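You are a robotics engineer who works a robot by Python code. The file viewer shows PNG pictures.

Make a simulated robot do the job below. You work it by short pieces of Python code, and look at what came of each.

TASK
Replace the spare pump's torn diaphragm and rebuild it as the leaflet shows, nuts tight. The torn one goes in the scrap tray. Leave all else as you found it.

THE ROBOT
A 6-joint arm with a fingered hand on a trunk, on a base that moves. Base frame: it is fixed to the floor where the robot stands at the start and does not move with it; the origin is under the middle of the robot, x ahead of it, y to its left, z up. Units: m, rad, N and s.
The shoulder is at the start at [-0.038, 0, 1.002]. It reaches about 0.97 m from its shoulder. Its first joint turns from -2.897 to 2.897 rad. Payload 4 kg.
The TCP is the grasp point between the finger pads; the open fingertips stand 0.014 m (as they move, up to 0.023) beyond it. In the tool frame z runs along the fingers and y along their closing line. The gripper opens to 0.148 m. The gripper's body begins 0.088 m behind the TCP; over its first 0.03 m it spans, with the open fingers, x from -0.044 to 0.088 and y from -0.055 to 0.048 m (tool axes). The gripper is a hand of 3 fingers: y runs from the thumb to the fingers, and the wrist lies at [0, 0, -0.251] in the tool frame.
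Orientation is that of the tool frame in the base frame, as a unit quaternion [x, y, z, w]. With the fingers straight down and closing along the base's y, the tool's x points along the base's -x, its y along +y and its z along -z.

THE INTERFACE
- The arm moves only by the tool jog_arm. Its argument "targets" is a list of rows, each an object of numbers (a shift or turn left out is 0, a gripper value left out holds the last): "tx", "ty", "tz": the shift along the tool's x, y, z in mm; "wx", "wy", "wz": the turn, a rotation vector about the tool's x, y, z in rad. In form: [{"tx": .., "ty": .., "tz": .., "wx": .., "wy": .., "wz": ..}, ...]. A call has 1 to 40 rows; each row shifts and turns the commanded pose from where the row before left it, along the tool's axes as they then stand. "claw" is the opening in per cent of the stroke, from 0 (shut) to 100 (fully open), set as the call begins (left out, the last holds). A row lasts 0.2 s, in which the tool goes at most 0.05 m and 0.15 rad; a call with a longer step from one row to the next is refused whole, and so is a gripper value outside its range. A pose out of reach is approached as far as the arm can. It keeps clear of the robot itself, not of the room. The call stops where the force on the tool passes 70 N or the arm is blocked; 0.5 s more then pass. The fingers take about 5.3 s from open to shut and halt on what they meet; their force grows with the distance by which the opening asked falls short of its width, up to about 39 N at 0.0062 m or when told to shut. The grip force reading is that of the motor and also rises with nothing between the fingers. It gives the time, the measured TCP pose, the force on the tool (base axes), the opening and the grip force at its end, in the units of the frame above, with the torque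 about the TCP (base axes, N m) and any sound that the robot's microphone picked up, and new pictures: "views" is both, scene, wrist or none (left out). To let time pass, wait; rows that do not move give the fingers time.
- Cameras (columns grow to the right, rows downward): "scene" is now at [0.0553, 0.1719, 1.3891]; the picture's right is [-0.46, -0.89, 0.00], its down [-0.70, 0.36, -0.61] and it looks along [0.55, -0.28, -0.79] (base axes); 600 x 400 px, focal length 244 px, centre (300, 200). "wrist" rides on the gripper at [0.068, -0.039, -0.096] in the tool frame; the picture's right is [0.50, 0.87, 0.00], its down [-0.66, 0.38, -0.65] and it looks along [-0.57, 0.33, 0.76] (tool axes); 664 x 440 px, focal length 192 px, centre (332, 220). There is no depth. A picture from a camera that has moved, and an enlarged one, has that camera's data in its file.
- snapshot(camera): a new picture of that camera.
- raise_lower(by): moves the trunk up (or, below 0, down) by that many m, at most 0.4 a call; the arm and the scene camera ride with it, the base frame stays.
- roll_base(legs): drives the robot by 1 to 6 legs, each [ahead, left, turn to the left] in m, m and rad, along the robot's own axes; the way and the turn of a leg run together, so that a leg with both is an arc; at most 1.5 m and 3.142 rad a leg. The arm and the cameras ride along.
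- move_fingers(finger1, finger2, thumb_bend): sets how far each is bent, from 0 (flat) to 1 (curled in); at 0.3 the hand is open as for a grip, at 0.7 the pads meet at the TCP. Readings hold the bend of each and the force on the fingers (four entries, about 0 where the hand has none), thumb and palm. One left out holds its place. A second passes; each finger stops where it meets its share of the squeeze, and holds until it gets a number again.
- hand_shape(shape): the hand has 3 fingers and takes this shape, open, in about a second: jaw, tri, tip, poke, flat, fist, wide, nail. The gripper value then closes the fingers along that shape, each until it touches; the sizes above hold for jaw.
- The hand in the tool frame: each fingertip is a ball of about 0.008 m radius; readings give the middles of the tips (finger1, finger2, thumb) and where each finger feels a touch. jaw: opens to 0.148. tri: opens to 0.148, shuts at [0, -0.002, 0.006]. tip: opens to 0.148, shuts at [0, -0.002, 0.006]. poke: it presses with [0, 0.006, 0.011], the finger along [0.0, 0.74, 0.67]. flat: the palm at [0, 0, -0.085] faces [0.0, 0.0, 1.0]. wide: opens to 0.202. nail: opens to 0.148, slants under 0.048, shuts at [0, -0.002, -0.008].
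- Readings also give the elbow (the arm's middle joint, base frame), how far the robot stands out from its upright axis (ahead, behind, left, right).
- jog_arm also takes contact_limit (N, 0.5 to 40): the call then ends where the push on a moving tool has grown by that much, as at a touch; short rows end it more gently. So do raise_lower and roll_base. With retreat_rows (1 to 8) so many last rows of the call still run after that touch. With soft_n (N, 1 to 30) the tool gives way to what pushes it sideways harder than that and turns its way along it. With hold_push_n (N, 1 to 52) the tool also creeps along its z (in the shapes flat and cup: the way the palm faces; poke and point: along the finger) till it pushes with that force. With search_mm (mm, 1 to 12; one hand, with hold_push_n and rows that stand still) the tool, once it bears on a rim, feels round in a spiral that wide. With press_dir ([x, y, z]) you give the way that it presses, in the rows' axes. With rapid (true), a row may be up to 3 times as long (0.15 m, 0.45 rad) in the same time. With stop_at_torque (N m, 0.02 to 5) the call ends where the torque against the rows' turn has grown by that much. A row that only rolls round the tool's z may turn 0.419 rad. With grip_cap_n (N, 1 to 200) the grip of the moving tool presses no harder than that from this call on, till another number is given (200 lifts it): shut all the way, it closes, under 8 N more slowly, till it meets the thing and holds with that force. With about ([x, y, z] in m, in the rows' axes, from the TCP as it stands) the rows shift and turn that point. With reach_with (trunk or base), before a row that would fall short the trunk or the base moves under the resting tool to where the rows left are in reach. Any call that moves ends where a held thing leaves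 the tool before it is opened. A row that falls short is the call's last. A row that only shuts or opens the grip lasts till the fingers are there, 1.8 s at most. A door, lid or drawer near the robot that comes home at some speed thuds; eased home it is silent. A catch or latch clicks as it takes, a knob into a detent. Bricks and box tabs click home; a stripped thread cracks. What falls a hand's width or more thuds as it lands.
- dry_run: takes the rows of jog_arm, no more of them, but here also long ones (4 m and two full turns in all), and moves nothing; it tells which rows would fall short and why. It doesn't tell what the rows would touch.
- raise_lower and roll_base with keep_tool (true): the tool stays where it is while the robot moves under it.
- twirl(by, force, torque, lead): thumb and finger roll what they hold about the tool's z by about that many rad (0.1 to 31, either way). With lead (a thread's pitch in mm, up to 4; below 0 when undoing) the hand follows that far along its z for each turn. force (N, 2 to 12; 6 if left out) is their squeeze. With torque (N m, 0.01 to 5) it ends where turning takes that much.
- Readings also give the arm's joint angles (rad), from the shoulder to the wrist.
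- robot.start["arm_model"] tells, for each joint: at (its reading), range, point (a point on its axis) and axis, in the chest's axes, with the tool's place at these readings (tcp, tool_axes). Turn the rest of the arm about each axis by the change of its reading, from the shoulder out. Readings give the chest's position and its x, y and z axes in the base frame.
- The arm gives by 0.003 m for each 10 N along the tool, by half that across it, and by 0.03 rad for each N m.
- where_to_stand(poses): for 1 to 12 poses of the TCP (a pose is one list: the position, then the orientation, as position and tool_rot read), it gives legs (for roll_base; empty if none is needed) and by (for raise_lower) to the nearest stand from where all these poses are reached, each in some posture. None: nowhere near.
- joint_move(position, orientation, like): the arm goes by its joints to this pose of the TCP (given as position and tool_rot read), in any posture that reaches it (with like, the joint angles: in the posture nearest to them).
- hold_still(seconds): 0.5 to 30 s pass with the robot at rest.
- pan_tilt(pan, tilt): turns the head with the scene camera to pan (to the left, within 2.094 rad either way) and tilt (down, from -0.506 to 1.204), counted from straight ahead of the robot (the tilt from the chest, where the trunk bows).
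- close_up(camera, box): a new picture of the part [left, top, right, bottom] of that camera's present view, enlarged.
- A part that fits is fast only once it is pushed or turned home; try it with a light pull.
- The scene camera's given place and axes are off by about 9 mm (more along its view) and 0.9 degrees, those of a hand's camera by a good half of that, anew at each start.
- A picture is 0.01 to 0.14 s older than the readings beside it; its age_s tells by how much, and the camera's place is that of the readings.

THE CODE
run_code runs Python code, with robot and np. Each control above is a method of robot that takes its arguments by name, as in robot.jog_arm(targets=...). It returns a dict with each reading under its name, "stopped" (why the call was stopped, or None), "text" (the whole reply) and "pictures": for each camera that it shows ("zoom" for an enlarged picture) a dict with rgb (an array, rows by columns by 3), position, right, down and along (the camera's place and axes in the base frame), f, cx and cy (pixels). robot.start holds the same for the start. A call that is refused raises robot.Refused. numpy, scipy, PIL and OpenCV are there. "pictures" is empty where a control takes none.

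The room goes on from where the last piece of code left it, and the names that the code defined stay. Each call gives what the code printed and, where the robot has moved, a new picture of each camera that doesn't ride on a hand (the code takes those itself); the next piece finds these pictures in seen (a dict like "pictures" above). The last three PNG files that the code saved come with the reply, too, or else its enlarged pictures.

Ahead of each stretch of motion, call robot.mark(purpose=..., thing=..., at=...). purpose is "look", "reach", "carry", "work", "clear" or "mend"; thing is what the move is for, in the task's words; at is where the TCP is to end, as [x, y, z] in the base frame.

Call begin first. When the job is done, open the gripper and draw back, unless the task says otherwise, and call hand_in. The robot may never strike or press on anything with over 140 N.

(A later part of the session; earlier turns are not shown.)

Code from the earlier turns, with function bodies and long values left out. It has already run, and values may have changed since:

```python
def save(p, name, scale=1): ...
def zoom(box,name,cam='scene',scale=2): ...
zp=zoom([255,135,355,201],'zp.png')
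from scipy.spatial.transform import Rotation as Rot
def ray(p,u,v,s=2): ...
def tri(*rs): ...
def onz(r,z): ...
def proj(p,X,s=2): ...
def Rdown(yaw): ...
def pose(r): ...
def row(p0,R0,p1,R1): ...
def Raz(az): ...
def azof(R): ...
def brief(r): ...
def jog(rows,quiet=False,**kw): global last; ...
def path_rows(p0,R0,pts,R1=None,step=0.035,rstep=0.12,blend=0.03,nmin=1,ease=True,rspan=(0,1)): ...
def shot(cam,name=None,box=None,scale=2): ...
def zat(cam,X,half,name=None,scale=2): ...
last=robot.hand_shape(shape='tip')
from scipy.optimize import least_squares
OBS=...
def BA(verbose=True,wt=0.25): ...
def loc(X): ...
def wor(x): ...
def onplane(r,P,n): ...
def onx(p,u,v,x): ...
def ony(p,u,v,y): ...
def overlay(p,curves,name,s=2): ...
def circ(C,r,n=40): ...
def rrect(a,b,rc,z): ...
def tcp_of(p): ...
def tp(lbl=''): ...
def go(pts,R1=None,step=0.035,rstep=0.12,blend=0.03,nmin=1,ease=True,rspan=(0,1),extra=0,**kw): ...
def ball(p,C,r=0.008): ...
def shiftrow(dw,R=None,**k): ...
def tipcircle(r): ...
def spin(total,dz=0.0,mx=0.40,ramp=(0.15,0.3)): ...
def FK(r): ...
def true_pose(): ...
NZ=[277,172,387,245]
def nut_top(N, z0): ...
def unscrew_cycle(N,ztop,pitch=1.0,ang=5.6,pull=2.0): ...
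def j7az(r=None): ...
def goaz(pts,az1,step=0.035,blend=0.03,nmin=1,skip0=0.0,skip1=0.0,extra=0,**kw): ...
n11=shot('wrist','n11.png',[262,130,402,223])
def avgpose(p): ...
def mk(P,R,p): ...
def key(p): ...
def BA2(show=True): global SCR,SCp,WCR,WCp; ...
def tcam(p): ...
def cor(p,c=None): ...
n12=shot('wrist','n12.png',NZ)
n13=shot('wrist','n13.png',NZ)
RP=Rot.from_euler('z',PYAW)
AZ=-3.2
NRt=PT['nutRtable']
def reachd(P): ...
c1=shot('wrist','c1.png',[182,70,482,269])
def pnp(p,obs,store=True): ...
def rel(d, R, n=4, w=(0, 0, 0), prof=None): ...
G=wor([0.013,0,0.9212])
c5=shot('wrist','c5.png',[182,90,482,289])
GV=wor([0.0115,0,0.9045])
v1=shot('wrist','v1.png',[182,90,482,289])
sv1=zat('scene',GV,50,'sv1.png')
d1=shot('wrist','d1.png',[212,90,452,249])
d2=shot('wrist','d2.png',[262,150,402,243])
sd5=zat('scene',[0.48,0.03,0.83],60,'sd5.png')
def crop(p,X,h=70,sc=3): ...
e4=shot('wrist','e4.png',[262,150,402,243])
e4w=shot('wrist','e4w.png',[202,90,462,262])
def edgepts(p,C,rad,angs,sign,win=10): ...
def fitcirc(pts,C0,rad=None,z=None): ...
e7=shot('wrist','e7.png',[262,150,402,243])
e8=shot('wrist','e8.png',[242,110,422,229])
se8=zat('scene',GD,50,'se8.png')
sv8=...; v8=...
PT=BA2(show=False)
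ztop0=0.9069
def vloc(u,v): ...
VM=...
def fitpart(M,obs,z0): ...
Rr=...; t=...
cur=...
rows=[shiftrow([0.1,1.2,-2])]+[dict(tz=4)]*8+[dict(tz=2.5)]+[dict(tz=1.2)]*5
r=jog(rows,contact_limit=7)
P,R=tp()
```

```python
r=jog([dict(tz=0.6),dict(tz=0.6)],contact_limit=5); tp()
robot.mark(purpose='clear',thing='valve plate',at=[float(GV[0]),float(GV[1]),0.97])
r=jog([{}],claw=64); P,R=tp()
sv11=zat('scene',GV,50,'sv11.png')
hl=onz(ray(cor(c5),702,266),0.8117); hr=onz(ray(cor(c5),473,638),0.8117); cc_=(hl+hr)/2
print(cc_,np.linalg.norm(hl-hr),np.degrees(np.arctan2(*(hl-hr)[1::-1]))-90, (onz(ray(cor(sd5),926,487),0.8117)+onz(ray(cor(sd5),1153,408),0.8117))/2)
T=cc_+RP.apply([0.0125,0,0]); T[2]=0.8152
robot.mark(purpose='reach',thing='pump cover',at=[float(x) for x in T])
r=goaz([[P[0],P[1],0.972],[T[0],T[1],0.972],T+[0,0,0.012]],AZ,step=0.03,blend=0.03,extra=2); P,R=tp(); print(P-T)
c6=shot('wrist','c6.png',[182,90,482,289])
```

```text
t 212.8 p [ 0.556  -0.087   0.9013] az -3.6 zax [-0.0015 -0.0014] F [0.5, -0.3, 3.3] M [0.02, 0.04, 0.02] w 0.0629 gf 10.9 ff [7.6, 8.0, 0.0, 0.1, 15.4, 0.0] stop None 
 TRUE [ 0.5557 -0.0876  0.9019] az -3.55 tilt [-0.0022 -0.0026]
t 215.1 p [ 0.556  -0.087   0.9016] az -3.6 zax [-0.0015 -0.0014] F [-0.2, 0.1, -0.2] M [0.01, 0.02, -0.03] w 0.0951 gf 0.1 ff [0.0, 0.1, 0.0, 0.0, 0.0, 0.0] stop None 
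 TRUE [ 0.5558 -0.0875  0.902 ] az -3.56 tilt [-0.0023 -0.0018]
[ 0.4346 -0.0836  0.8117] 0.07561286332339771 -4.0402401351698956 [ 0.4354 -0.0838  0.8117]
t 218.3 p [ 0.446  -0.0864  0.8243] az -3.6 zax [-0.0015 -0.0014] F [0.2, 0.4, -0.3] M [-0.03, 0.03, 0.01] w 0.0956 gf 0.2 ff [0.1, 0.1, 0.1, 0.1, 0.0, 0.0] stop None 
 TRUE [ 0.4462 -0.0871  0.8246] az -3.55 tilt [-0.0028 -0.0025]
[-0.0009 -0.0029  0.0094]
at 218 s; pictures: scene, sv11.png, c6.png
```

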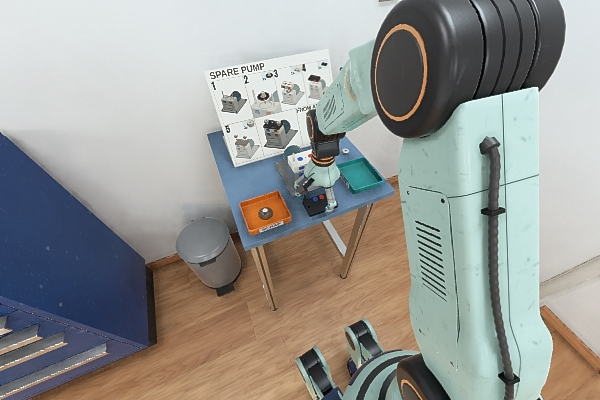

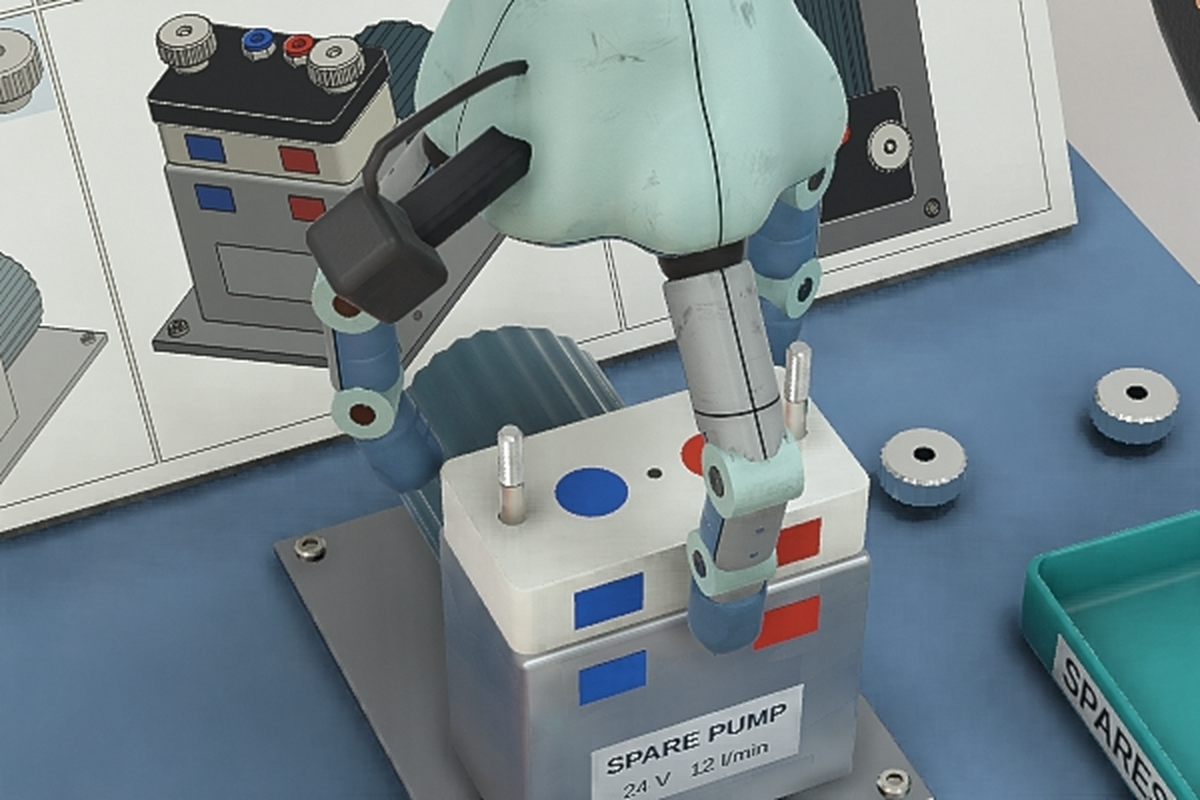

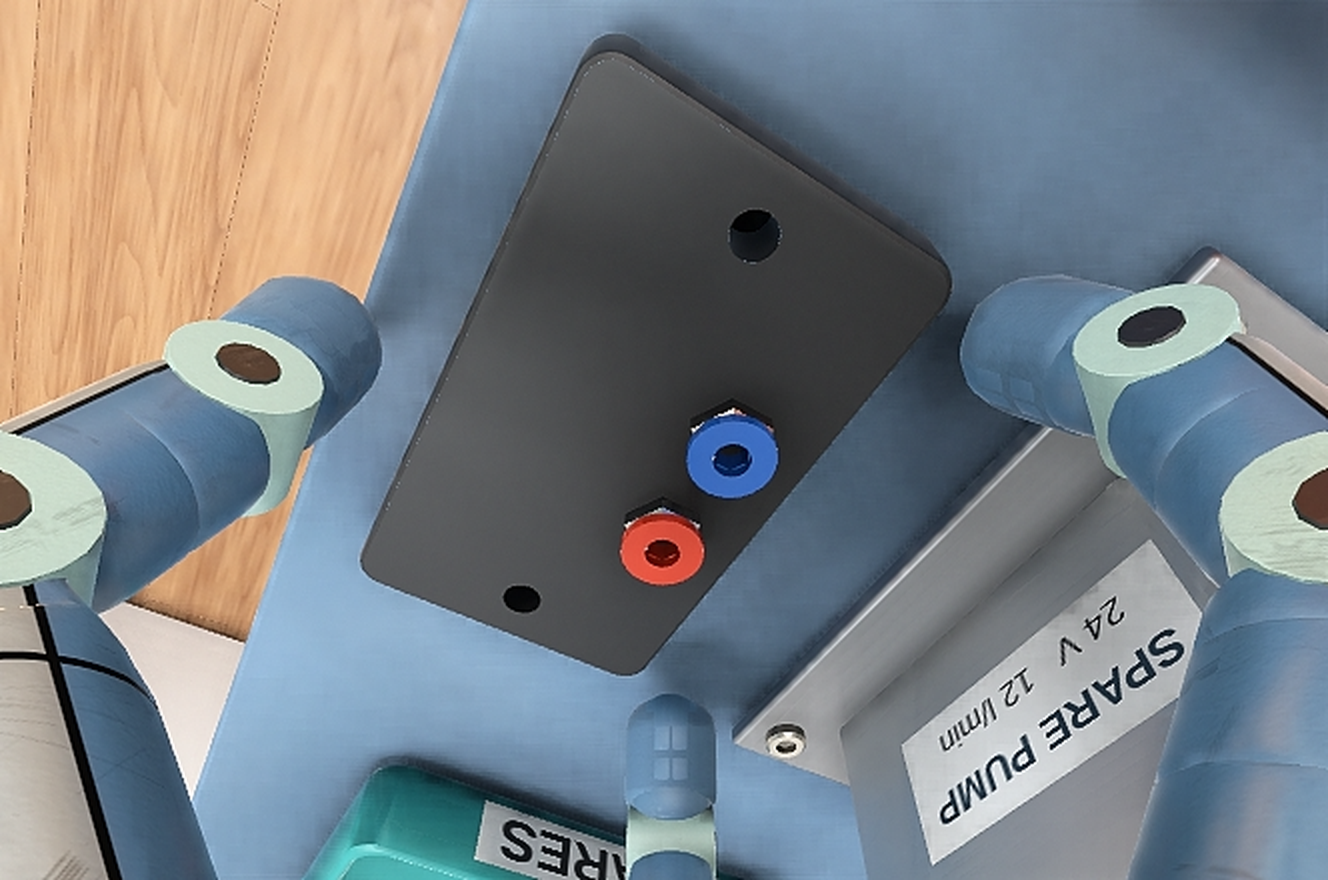

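```python
hl=onz(ray(cor(c6),754,236),0.8117); hr=onz(ray(cor(c6),521,599),0.8117); cc_=(hl+hr)/2; print(cc_,np.linalg.norm(hl-hr))
T=cc_+RP.apply([0.0125,0,0]); T[2]=0.8150; d=T-P; d[:2]*=0.8
r=jog(rel(d,Raz(AZ),3),contact_limit=3); P,R=tp(); print(P-T)
r=jog([{}]*4,claw=0,grip_cap_n=11); P,R=tp(); print(r['fingertips'],r.get('touch'))
c7=shot('wrist','c7.png',[182,90,482,289])
```

```text
[ 0.4352 -0.0838  0.8117] 0.07572535181142666
t 219.7 p [ 0.4469 -0.0844  0.815 ] az -3.6 zax [-0.0015 -0.0014] F [1.3, 0.2, 1.2] M [0.02, 0.0, -0.01] w 0.0956 gf 0.1 ff [0.7, 0.3, 0.0, 0.0, 0.0, 0.0] stop stopped in row 3: the force on the tool changed by as much as was asked; the commanded pose now lies on the row's line, as far along as the tool got 
 TRUE [ 0.4472 -0.0842  0.815 ] az -3.59 tilt [-0.0015 -0.0017]
[-0.0005  0.0004  0.    ]
t 222.0 p [ 0.4471 -0.0845  0.815 ] az -3.6 zax [-0.0015 -0.0014] F [0.6, 0.9, 0.8] M [0.03, 0.01, 0.0] w 0.0707 gf 11.1 ff [7.7, 6.7, 0.0, 0.0, 14.2, 0.1] stop None 
 TRUE [ 0.4473 -0.0842  0.8149] az -3.60 tilt [-0.0027 -0.0015]
[[0.0312, 0.0199, 0.0045], [-0.0316, 0.0196, 0.0048], [0.0003, -0.0474, 0.0062]] [[0.0315, 0.0155, 0.0054], [-0.0304, 0.0136, 0.005], [0.0, -0.0436, 0.0061]]
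at 222 s; pictures: scene, c7.png
```

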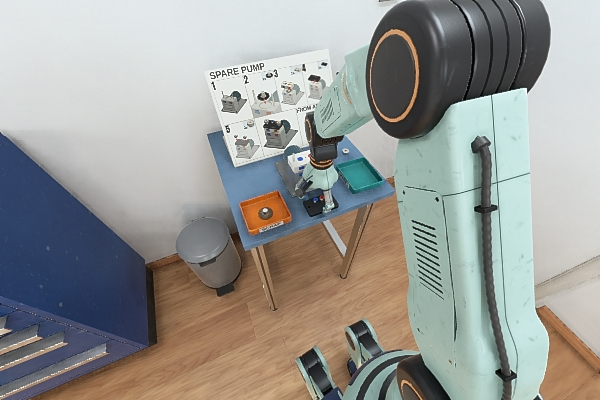

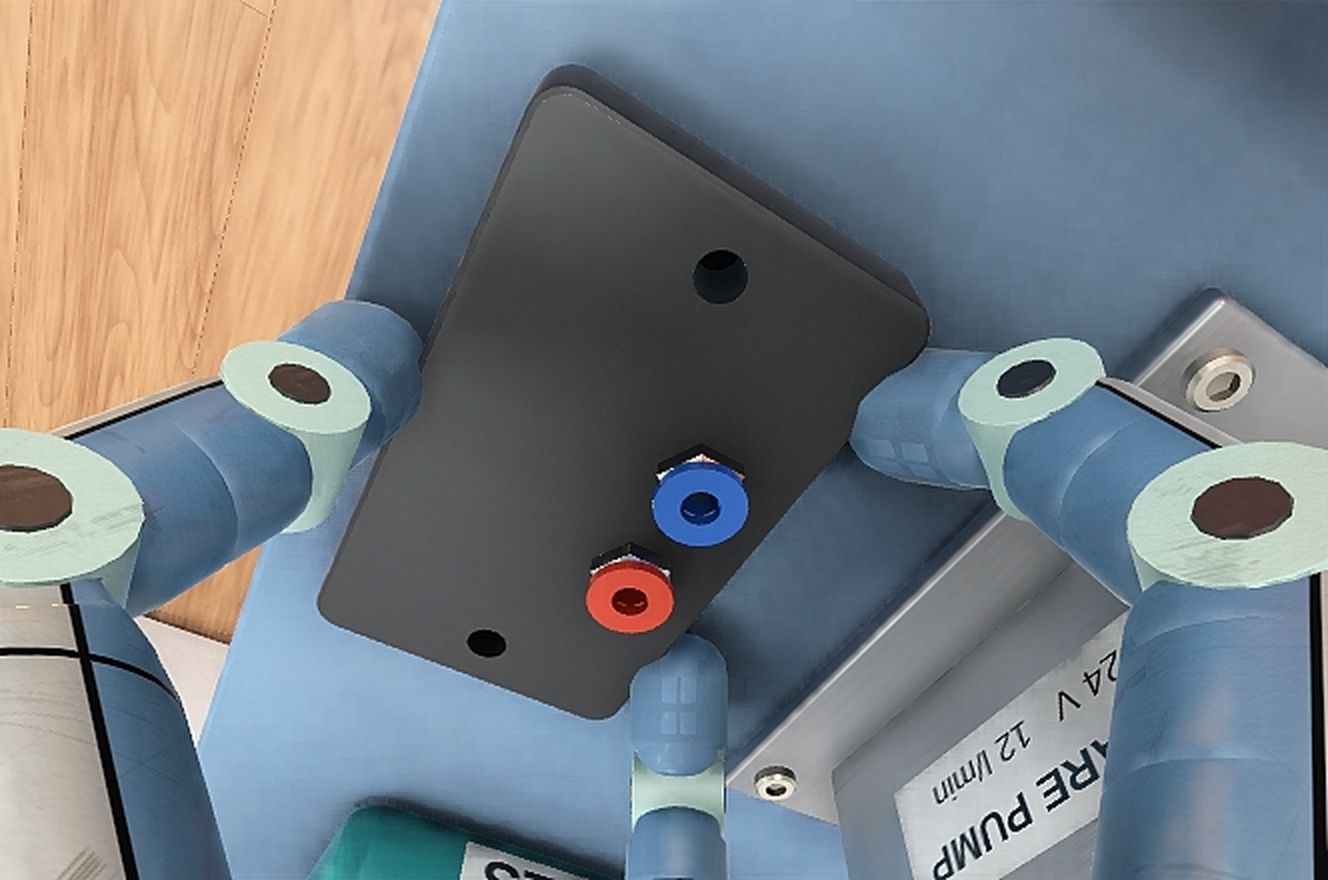

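```python
T=wor([0.0148,0.0004,0.9555])
robot.mark(purpose='carry',thing='pump cover',at=[float(T[0]),float(T[1]),0.922])
r=goaz([[P[0],P[1],0.972],[T[0],T[1],0.972],T],AZ,step=0.028,blend=0.035,extra=3); P,R=tp(); print(loc(P),r['fingertips'],r.get('touch'))
c8=shot('wrist','c8.png',[182,90,482,289]); sc8=zat('scene',G,50,'sc8.png')
```

```text
t 225.4 p [ 0.5574 -0.0869  0.9564] az -3.1 zax [-0.0001 -0.0028] F [0.2, -0.3, -1.5] M [0.01, -0.02, -0.02] w 0.0714 gf 11.2 ff [8.0, 7.1, 0.1, 0.0, 15.1, 0.0] stop None 
 TRUE [ 0.5578 -0.0867  0.9562] az -3.07 tilt [ 0.0002 -0.0029]
[0.0163 0.0021 0.9562] [[0.0323, 0.0198, 0.0054], [-0.0324, 0.0191, 0.0051], [-0.0002, -0.0485, 0.0062]] [[0.0322, 0.0137, 0.0052], [-0.0324, 0.0141, 0.0053], [0.0002, -0.044, 0.0062]]
at 225 s; pictures: scene, c8.png, sc8.png
```

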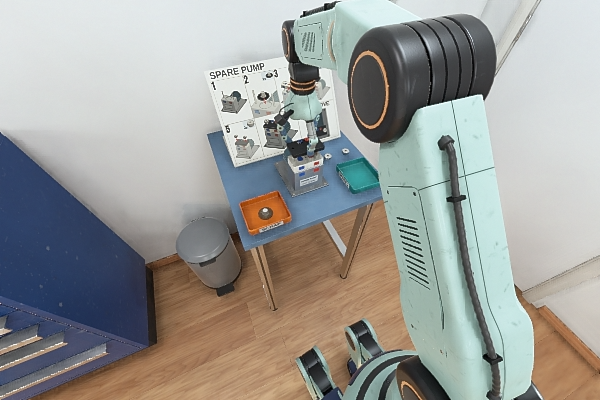

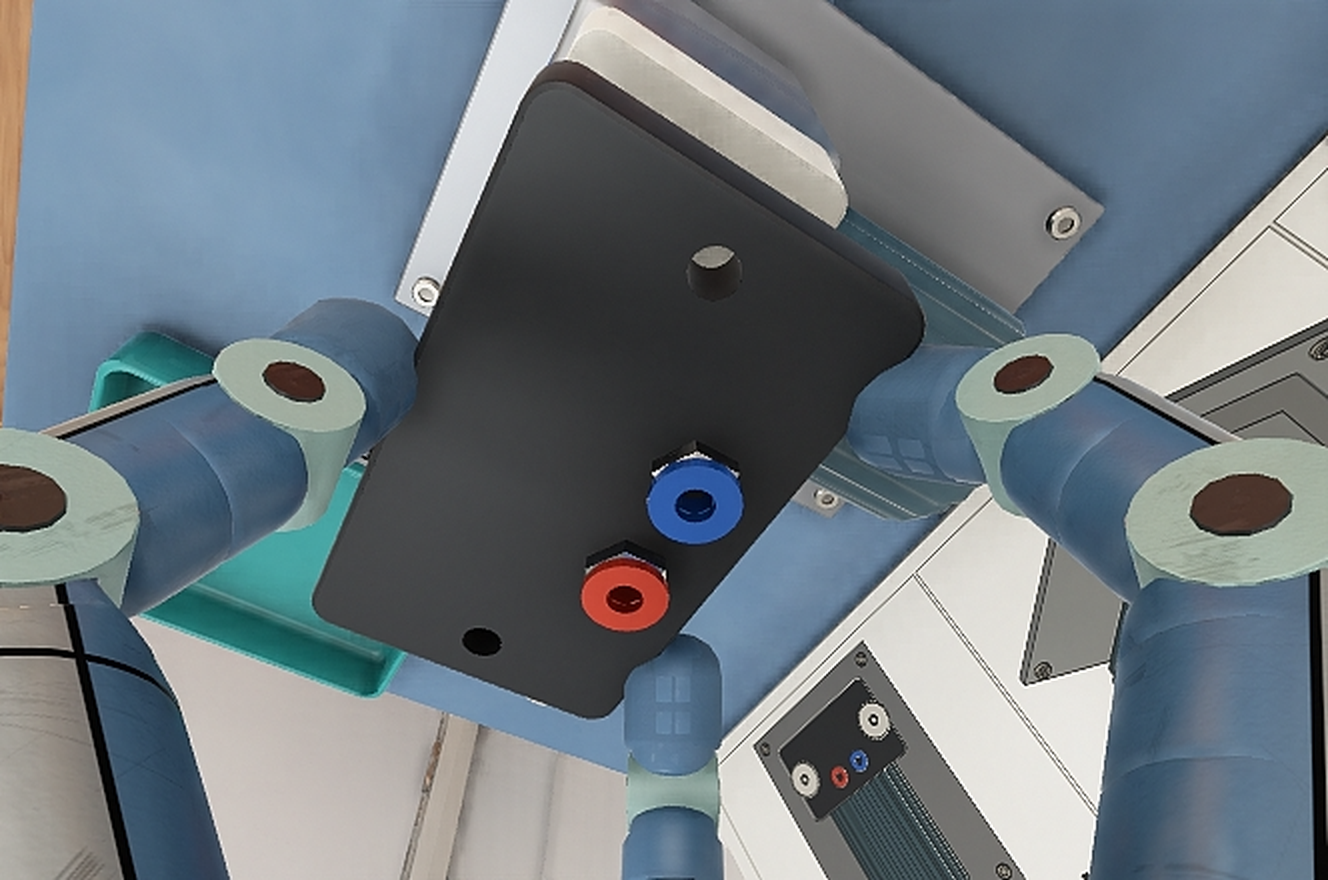

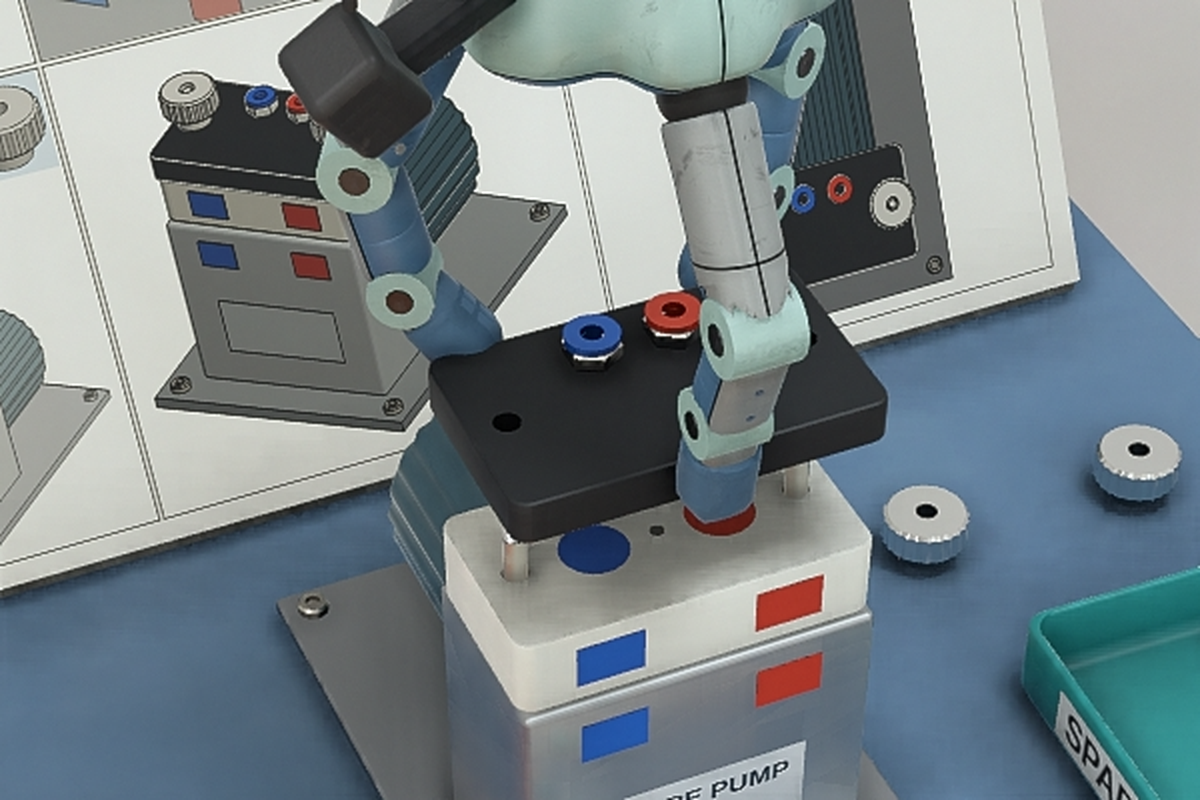

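```python
def cmd_pose():
    R=true_pose()[1]; acc=[]
    for k in range(8):
        s=np.ones(3)*k/8; d=robot.dry_run(targets=[shiftrow(s,R)]); acc.append(np.array(d['fingertips at the last pose, as now bent (base frame)'])-s/1000)
    return (np.mean(acc,0)-R.apply(np.array(last['fingertips']))).mean(0)
C=cmd_pose(); print('cmd',loc(C))
P,R=pnp(c8,[('screwFR',426,294),('screwBL',1064,224),('screwBR',826,499)])
CM=dict(hl=np.array([0,0.038,0]),hr=np.array([0,-0.038,0]),b=loc(PT['blueport'])-[0,0,0.9187],r=loc(PT['redport'])-[0,0,0.9187]); print(CM)
t,Rr=fitpart(CM,[('hl',c8,714,273),('hr',c8,482,641),('b',c8,695,506),('r',c8,624,599),('hl',sc8,507,422),('b',sc8,592,332),('r',sc8,673,309)],0.953)
for y in (0.038,-0.038): print('hole bottom',t+Rr.apply([0,y,-0.012]))
```

```text
cmd [0.0148 0.0028 0.956 ]
pnp [ 0.5577 -0.0866  0.9563] loc [0.0162 0.0021 0.9563] az -3.07 tilt [ 0.0001 -0.0029] d [-0.1  0.   0.1 -0.   0.1 -0. ] res [-0.4 -0.2  0.1 -0.3 -0.   0.6]
{'hl': array([0.   , 0.038, 0.   ]), 'hr': array([ 0.   , -0.038,  0.   ]), 'b': array([0.0141, 0.0107, 0.0069]), 'r': array([ 0.0139, -0.0104,  0.007 ])}
part [0.0008 0.0006 0.9527] rot deg [ 0.098  -1.2294 -0.3229] sd [0.1218 0.1277 0.226 ] [0.2719 0.8212 0.1614] 
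res [-0.1  0.3  0.1  0.2  0.3 -0.8 -0.2  0.2  0.  -0.4 -0.6 -0.1  0.6  0.2]
hole bottom [0.0012 0.0386 0.9408]
hole bottom [ 0.0008 -0.0374  0.9407]
at 225 s; pictures: scene
```

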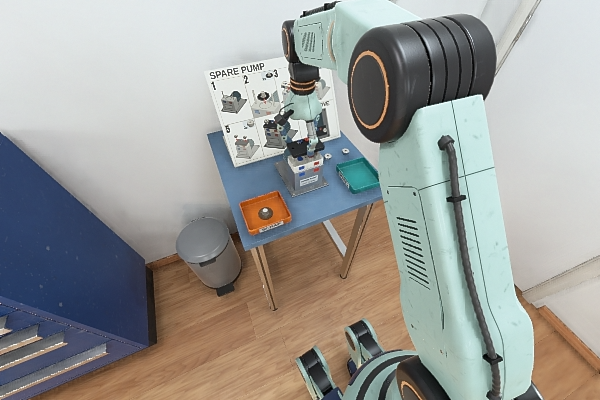

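```python
rows=rel(RP.apply([-0.0007,-0.0003,-0.004]),Raz(AZ),2)+[dict(tz=1.5)]*4+[dict(tz=2.5)]*2
r=jog(rows,contact_limit=5); P,R=tp(); print(loc(P),r['fingertips'])
c9=shot('wrist','c9.png',[182,90,482,289]); sc9=zat('scene',G,50,'sc9.png')
```

```text
t 227.3 p [ 0.5562 -0.0863  0.9408] az -2.9 zax [ 0.0012 -0.0071] F [1.7, -1.4, 0.3] M [-0.03, -0.01, 0.08] w 0.0713 gf 11.2 ff [8.1, 8.2, 0.0, 0.1, 14.4, 0.1] stop None 
 TRUE [ 0.5561 -0.0868  0.9407] az -2.92 tilt [ 0.0017 -0.0058]
[0.0146 0.0019 0.9407] [[0.0323, 0.0198, 0.0054], [-0.0324, 0.0191, 0.0051], [-0.0002, -0.0485, 0.0062]]
at 227 s; pictures: scene, c9.png, sc9.png
```

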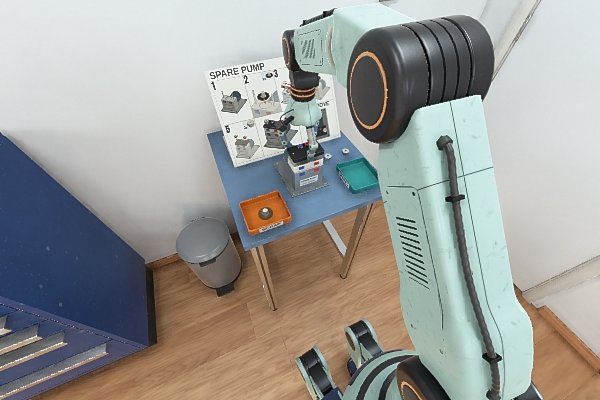

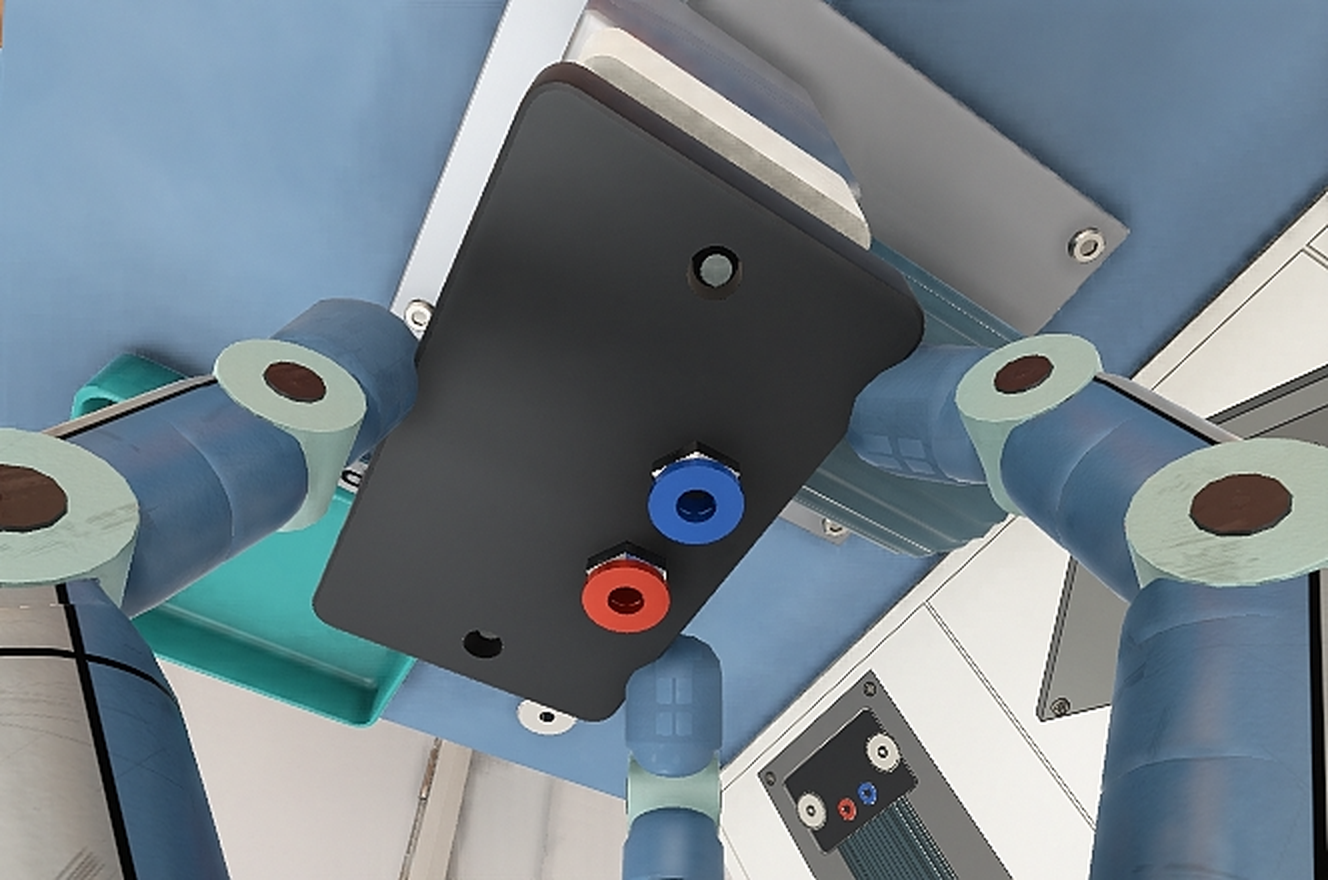

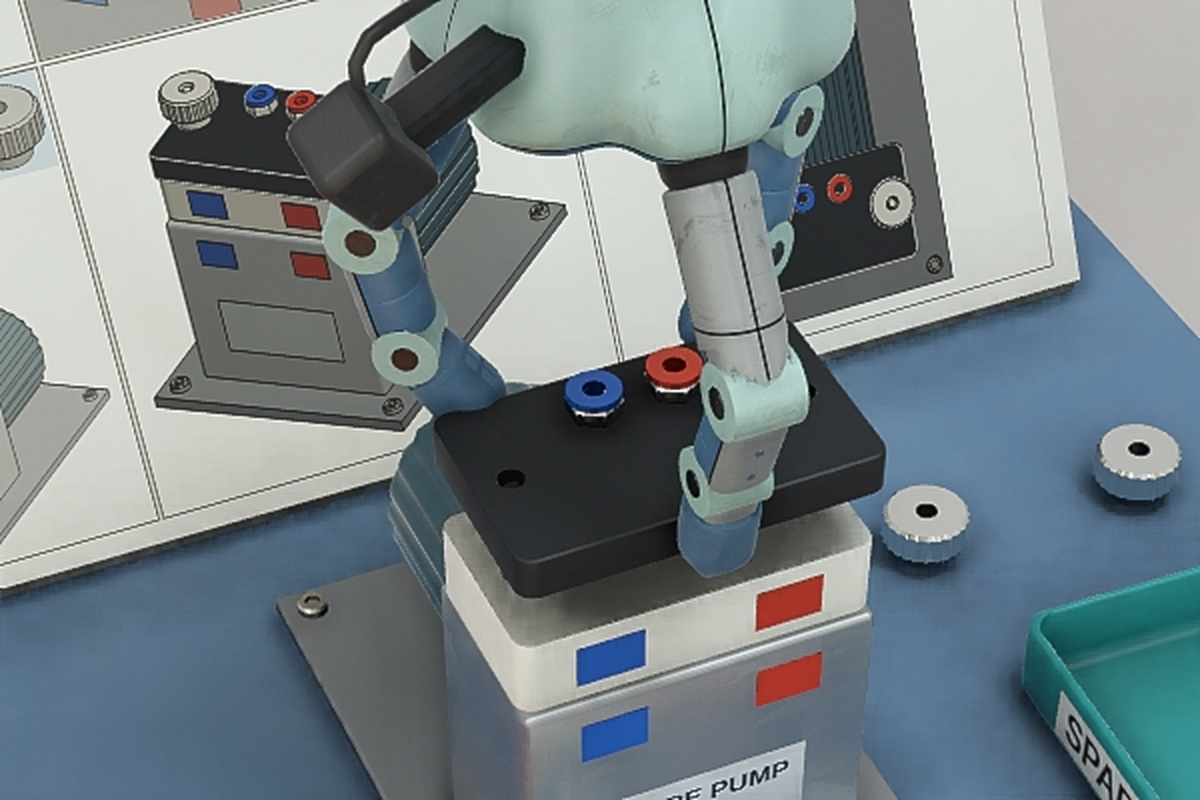

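```python
rows=[shiftrow([0.7,-0.6,-2])]+[dict(tz=4)]*3+[dict(tz=2.5)]+[dict(tz=1.1)]*5
r=jog(rows,contact_limit=6); P,R=tp(); print(loc(P),r['fingertips'])
c10=shot('wrist','c10.png',[182,90,482,289]); sc10=zat('scene',G,50,'sc10.png')
```

```text
t 230.3 p [ 0.5568 -0.0867  0.9218] az -3.0 zax [-0.0015 -0.0042] F [-0.4, 1.0, 1.2] M [0.03, 0.1, 0.01] w 0.0713 gf 11.0 ff [8.1, 7.3, 0.0, 0.1, 15.0, 0.1] stop stopped in row 10: the force on the tool changed by as much as was asked; the commanded pose now lies on the row's line, as far along as the tool got 
 TRUE [ 0.5568 -0.0873  0.922 ] az -2.97 tilt [-0.0017 -0.0027]
[0.0153 0.0014 0.922 ] [[0.032, 0.0192, 0.0053], [-0.0324, 0.0191, 0.0051], [-0.0002, -0.0485, 0.0062]]
at 230 s; pictures: scene, c10.png, sc10.png
```

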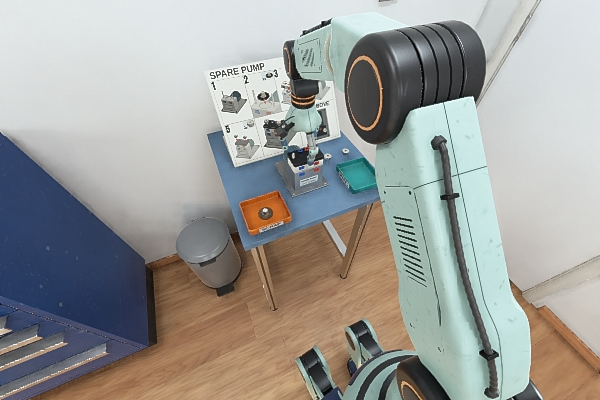

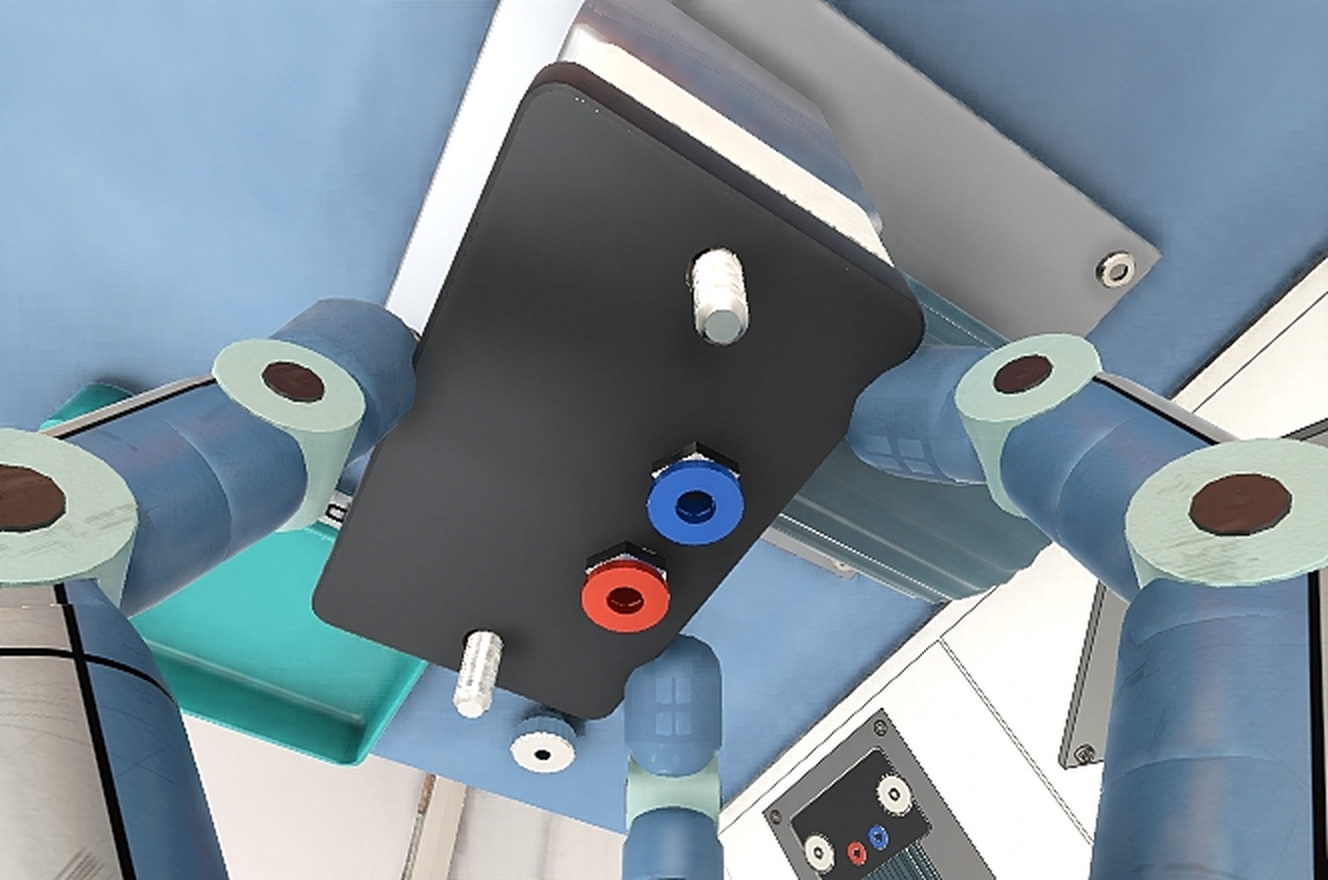

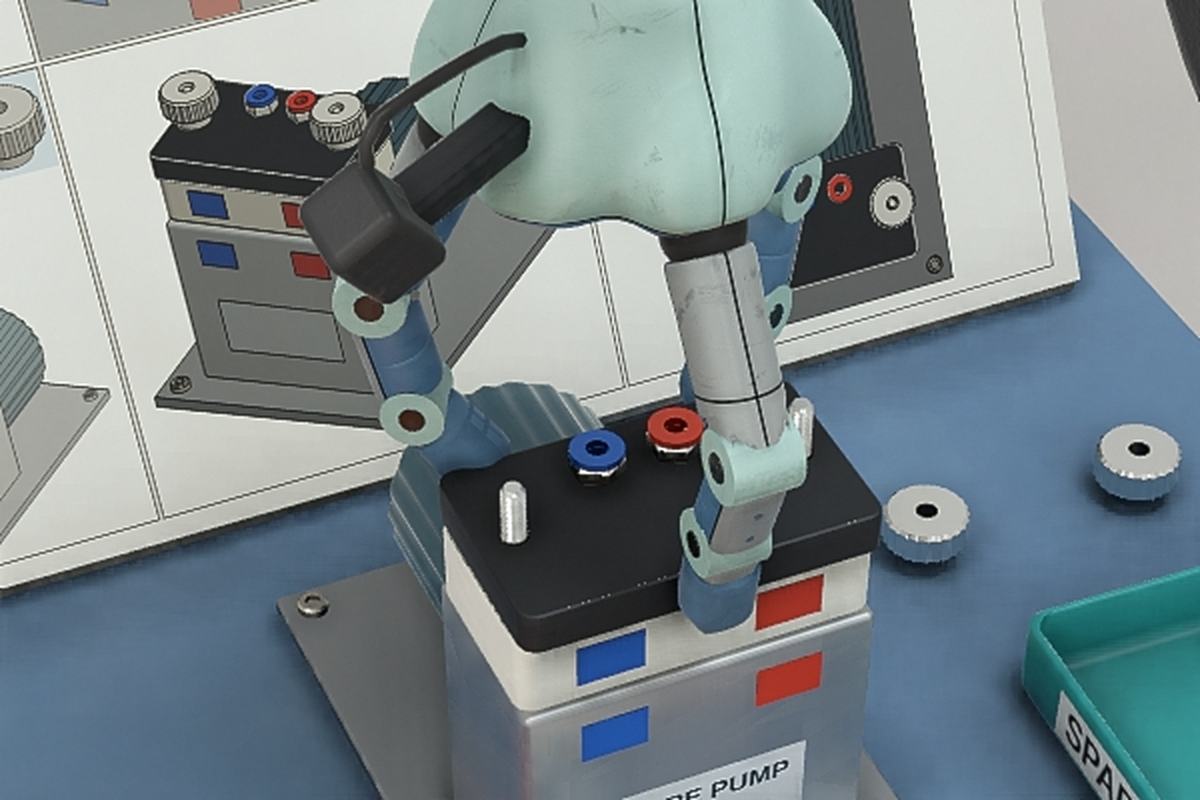

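```python
robot.mark(purpose='clear',thing='pump cover',at=[float(P[0]),float(P[1]),0.955])
r=jog([{}],claw=66); tp()
r=jog(rel([0,0,0.032],Raz(AZ),3),quiet=True); P,R=tp()
sc11=zat('scene',G,50,'sc11.png')
T=np.array([NRt[0],NRt[1],0.8167])
robot.mark(purpose='reach',thing='right nut',at=[float(x) for x in T])
r=goaz([[P[0],P[1],0.968],[T[0],T[1],0.962],T+[0,0,0.018]],142,skip0=0.008,skip1=0.03,blend=0.03,claw=26,extra=2); P,R=tp(); print(P-T,'out of reach' in r['text'])
n20=shot('wrist','n20.png',[277,152,387,225])
```

```text
t 231.4 p [ 0.5568 -0.0867  0.9213] az -3.1 zax [-0.0002 -0.0057] F [0.4, 0.3, -0.3] M [0.0, 0.01, -0.01] w 0.0972 gf 0.0 ff [0.0, 0.0, 0.1, 0.1, 0.0, 0.1] stop None 
 TRUE [ 0.5564 -0.0873  0.9209] az -3.08 tilt [-0.0005 -0.0042]
 TRUE [ 0.5585 -0.0861  0.9539] az -3.03 tilt [ 0.0001 -0.0044]
t 238.0 p [ 0.6025 -0.2146  0.8357] az 141.8 zax [ 0.0017 -0.0081] F [0.2, 0.0, -0.2] M [0.01, 0.0, 0.01] w 0.0382 gf 0.2 ff [0.0, 0.1, 0.0, 0.0, 0.0, 0.0] stop None 
 TRUE [ 0.602  -0.2153  0.8356] az 141.86 tilt [ 0.0004 -0.0089]
[-0.0024 -0.0035  0.0189] False
at 238 s; pictures: scene, sc11.png, n20.png
```

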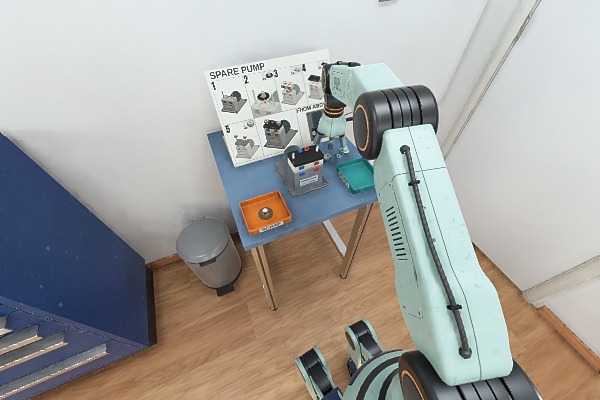

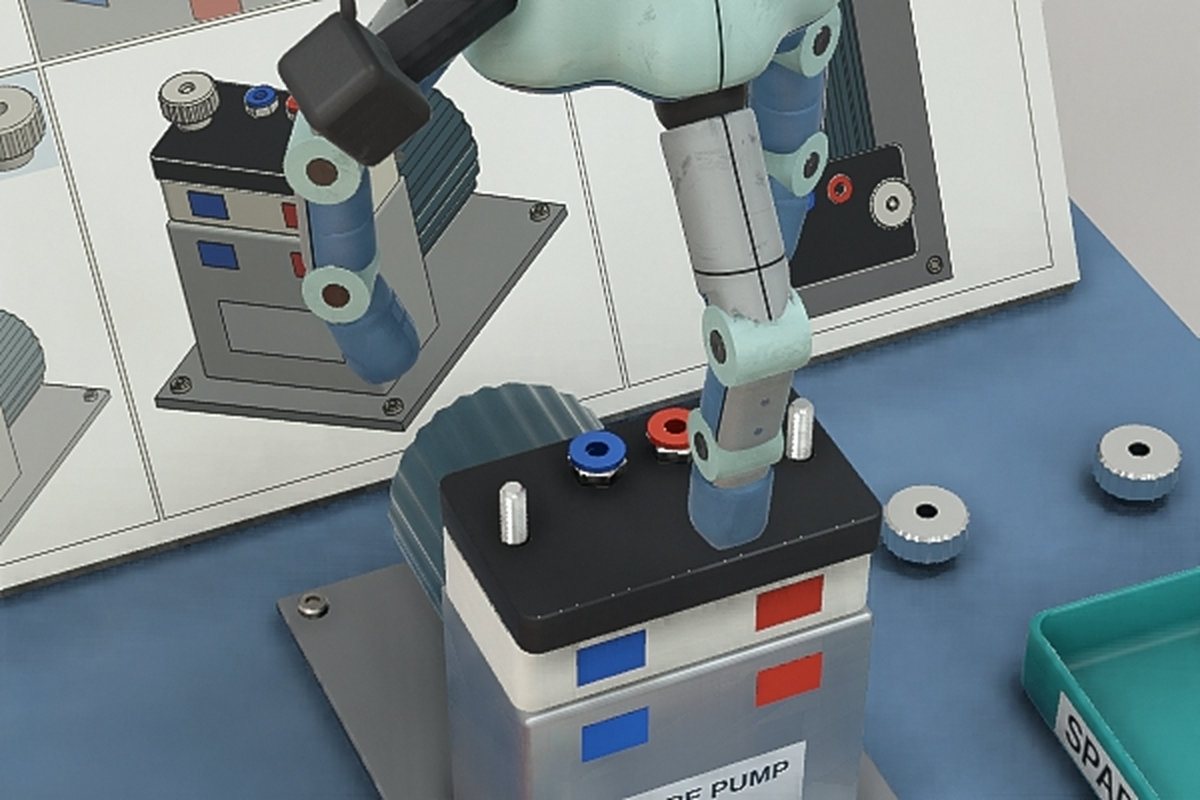

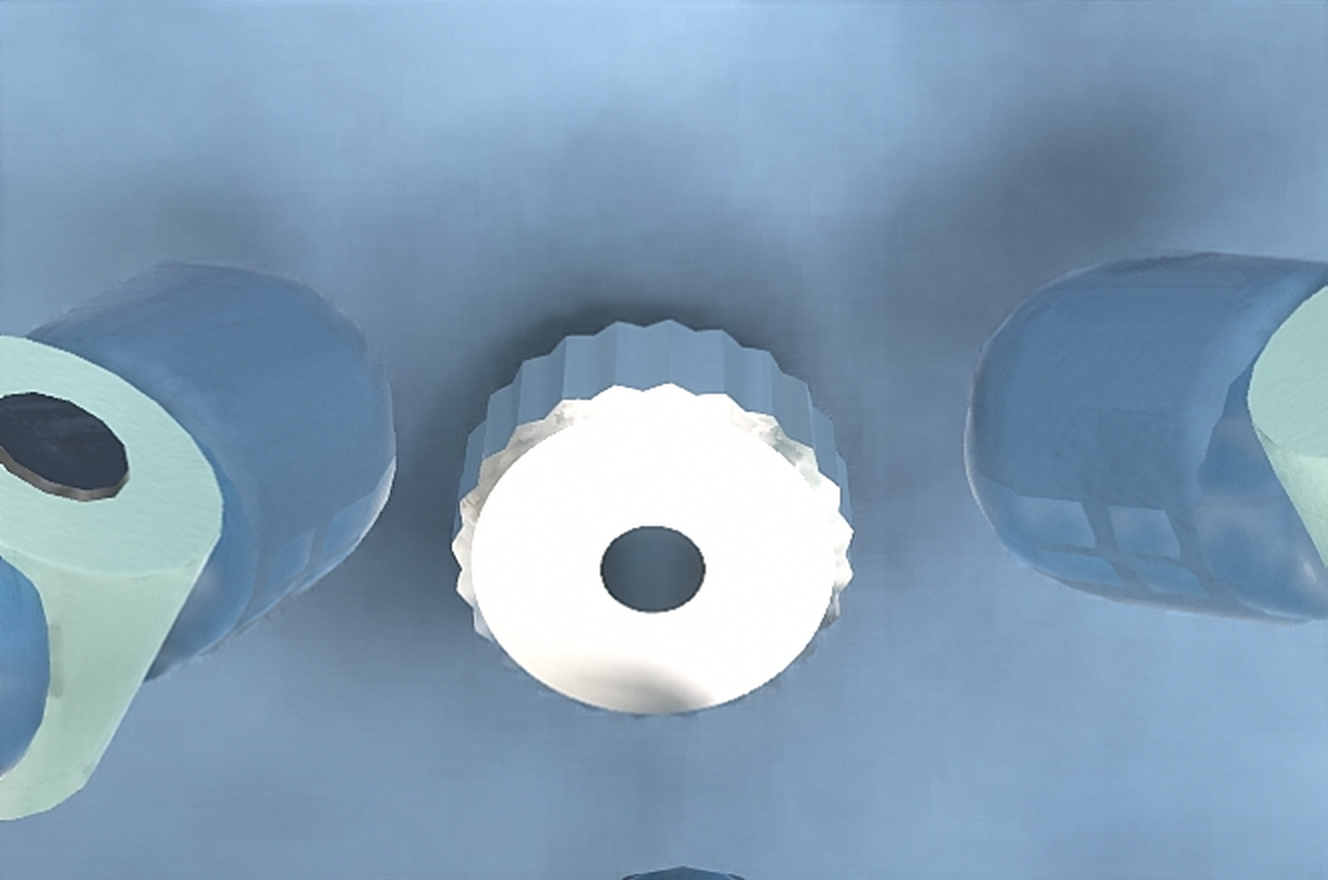

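```python
q=onz(ray(cor(n20),653,569),0.8157); print(q,NRt)
T=np.array([q[0],q[1],0.8168])
r=jog(rel(T-P,R,4,w=[0.004,0,0]),contact_limit=4); P,R=tp(); print(P-T)
n21=shot('wrist','n21.png',NZ)
r=jog([{}]*2,claw=0,grip_cap_n=14); P,R=tp(); print(r['fingertips'],r.get('touch'))
n22=shot('wrist','n22.png',NZ)
```

```text
[ 0.6045 -0.2119  0.8157] [ 0.6044 -0.2117  0.8157]
t 239.3 p [ 0.6025 -0.2097  0.8167] az 141.8 zax [ 0.0017 -0.0081] F [0.3, -1.0, 0.0] M [0.0, 0.01, 0.0] w 0.0382 gf 0.1 ff [0.0, 0.1, 0.0, 0.0, 0.0, 0.0] stop None 
 TRUE [ 0.603  -0.2098  0.8167] az 141.89 tilt [ 0.     -0.0092]
[-0.0015  0.0021 -0.0001]
t 240.7 p [ 0.6025 -0.2097  0.8167] az 141.8 zax [ 0.0017 -0.0081] F [0.6, -0.9, -0.4] M [0.01, -0.02, 0.0] w 0.0196 gf 9.3 ff [9.8, 9.3, 0.0, 0.0, 9.7, 0.0] stop None 
 TRUE [ 0.6028 -0.2098  0.8167] az 141.89 tilt [-0.0001 -0.0091]
[[0.015, 0.0087, 0.006], [-0.015, 0.0093, 0.0058], [-0.0003, -0.0171, 0.0063]] [[0.01, 0.0064, 0.0059], [-0.011, 0.0062, 0.0061], [0.0002, -0.0127, 0.0063]]
at 241 s; pictures: scene, n21.png, n22.png
```

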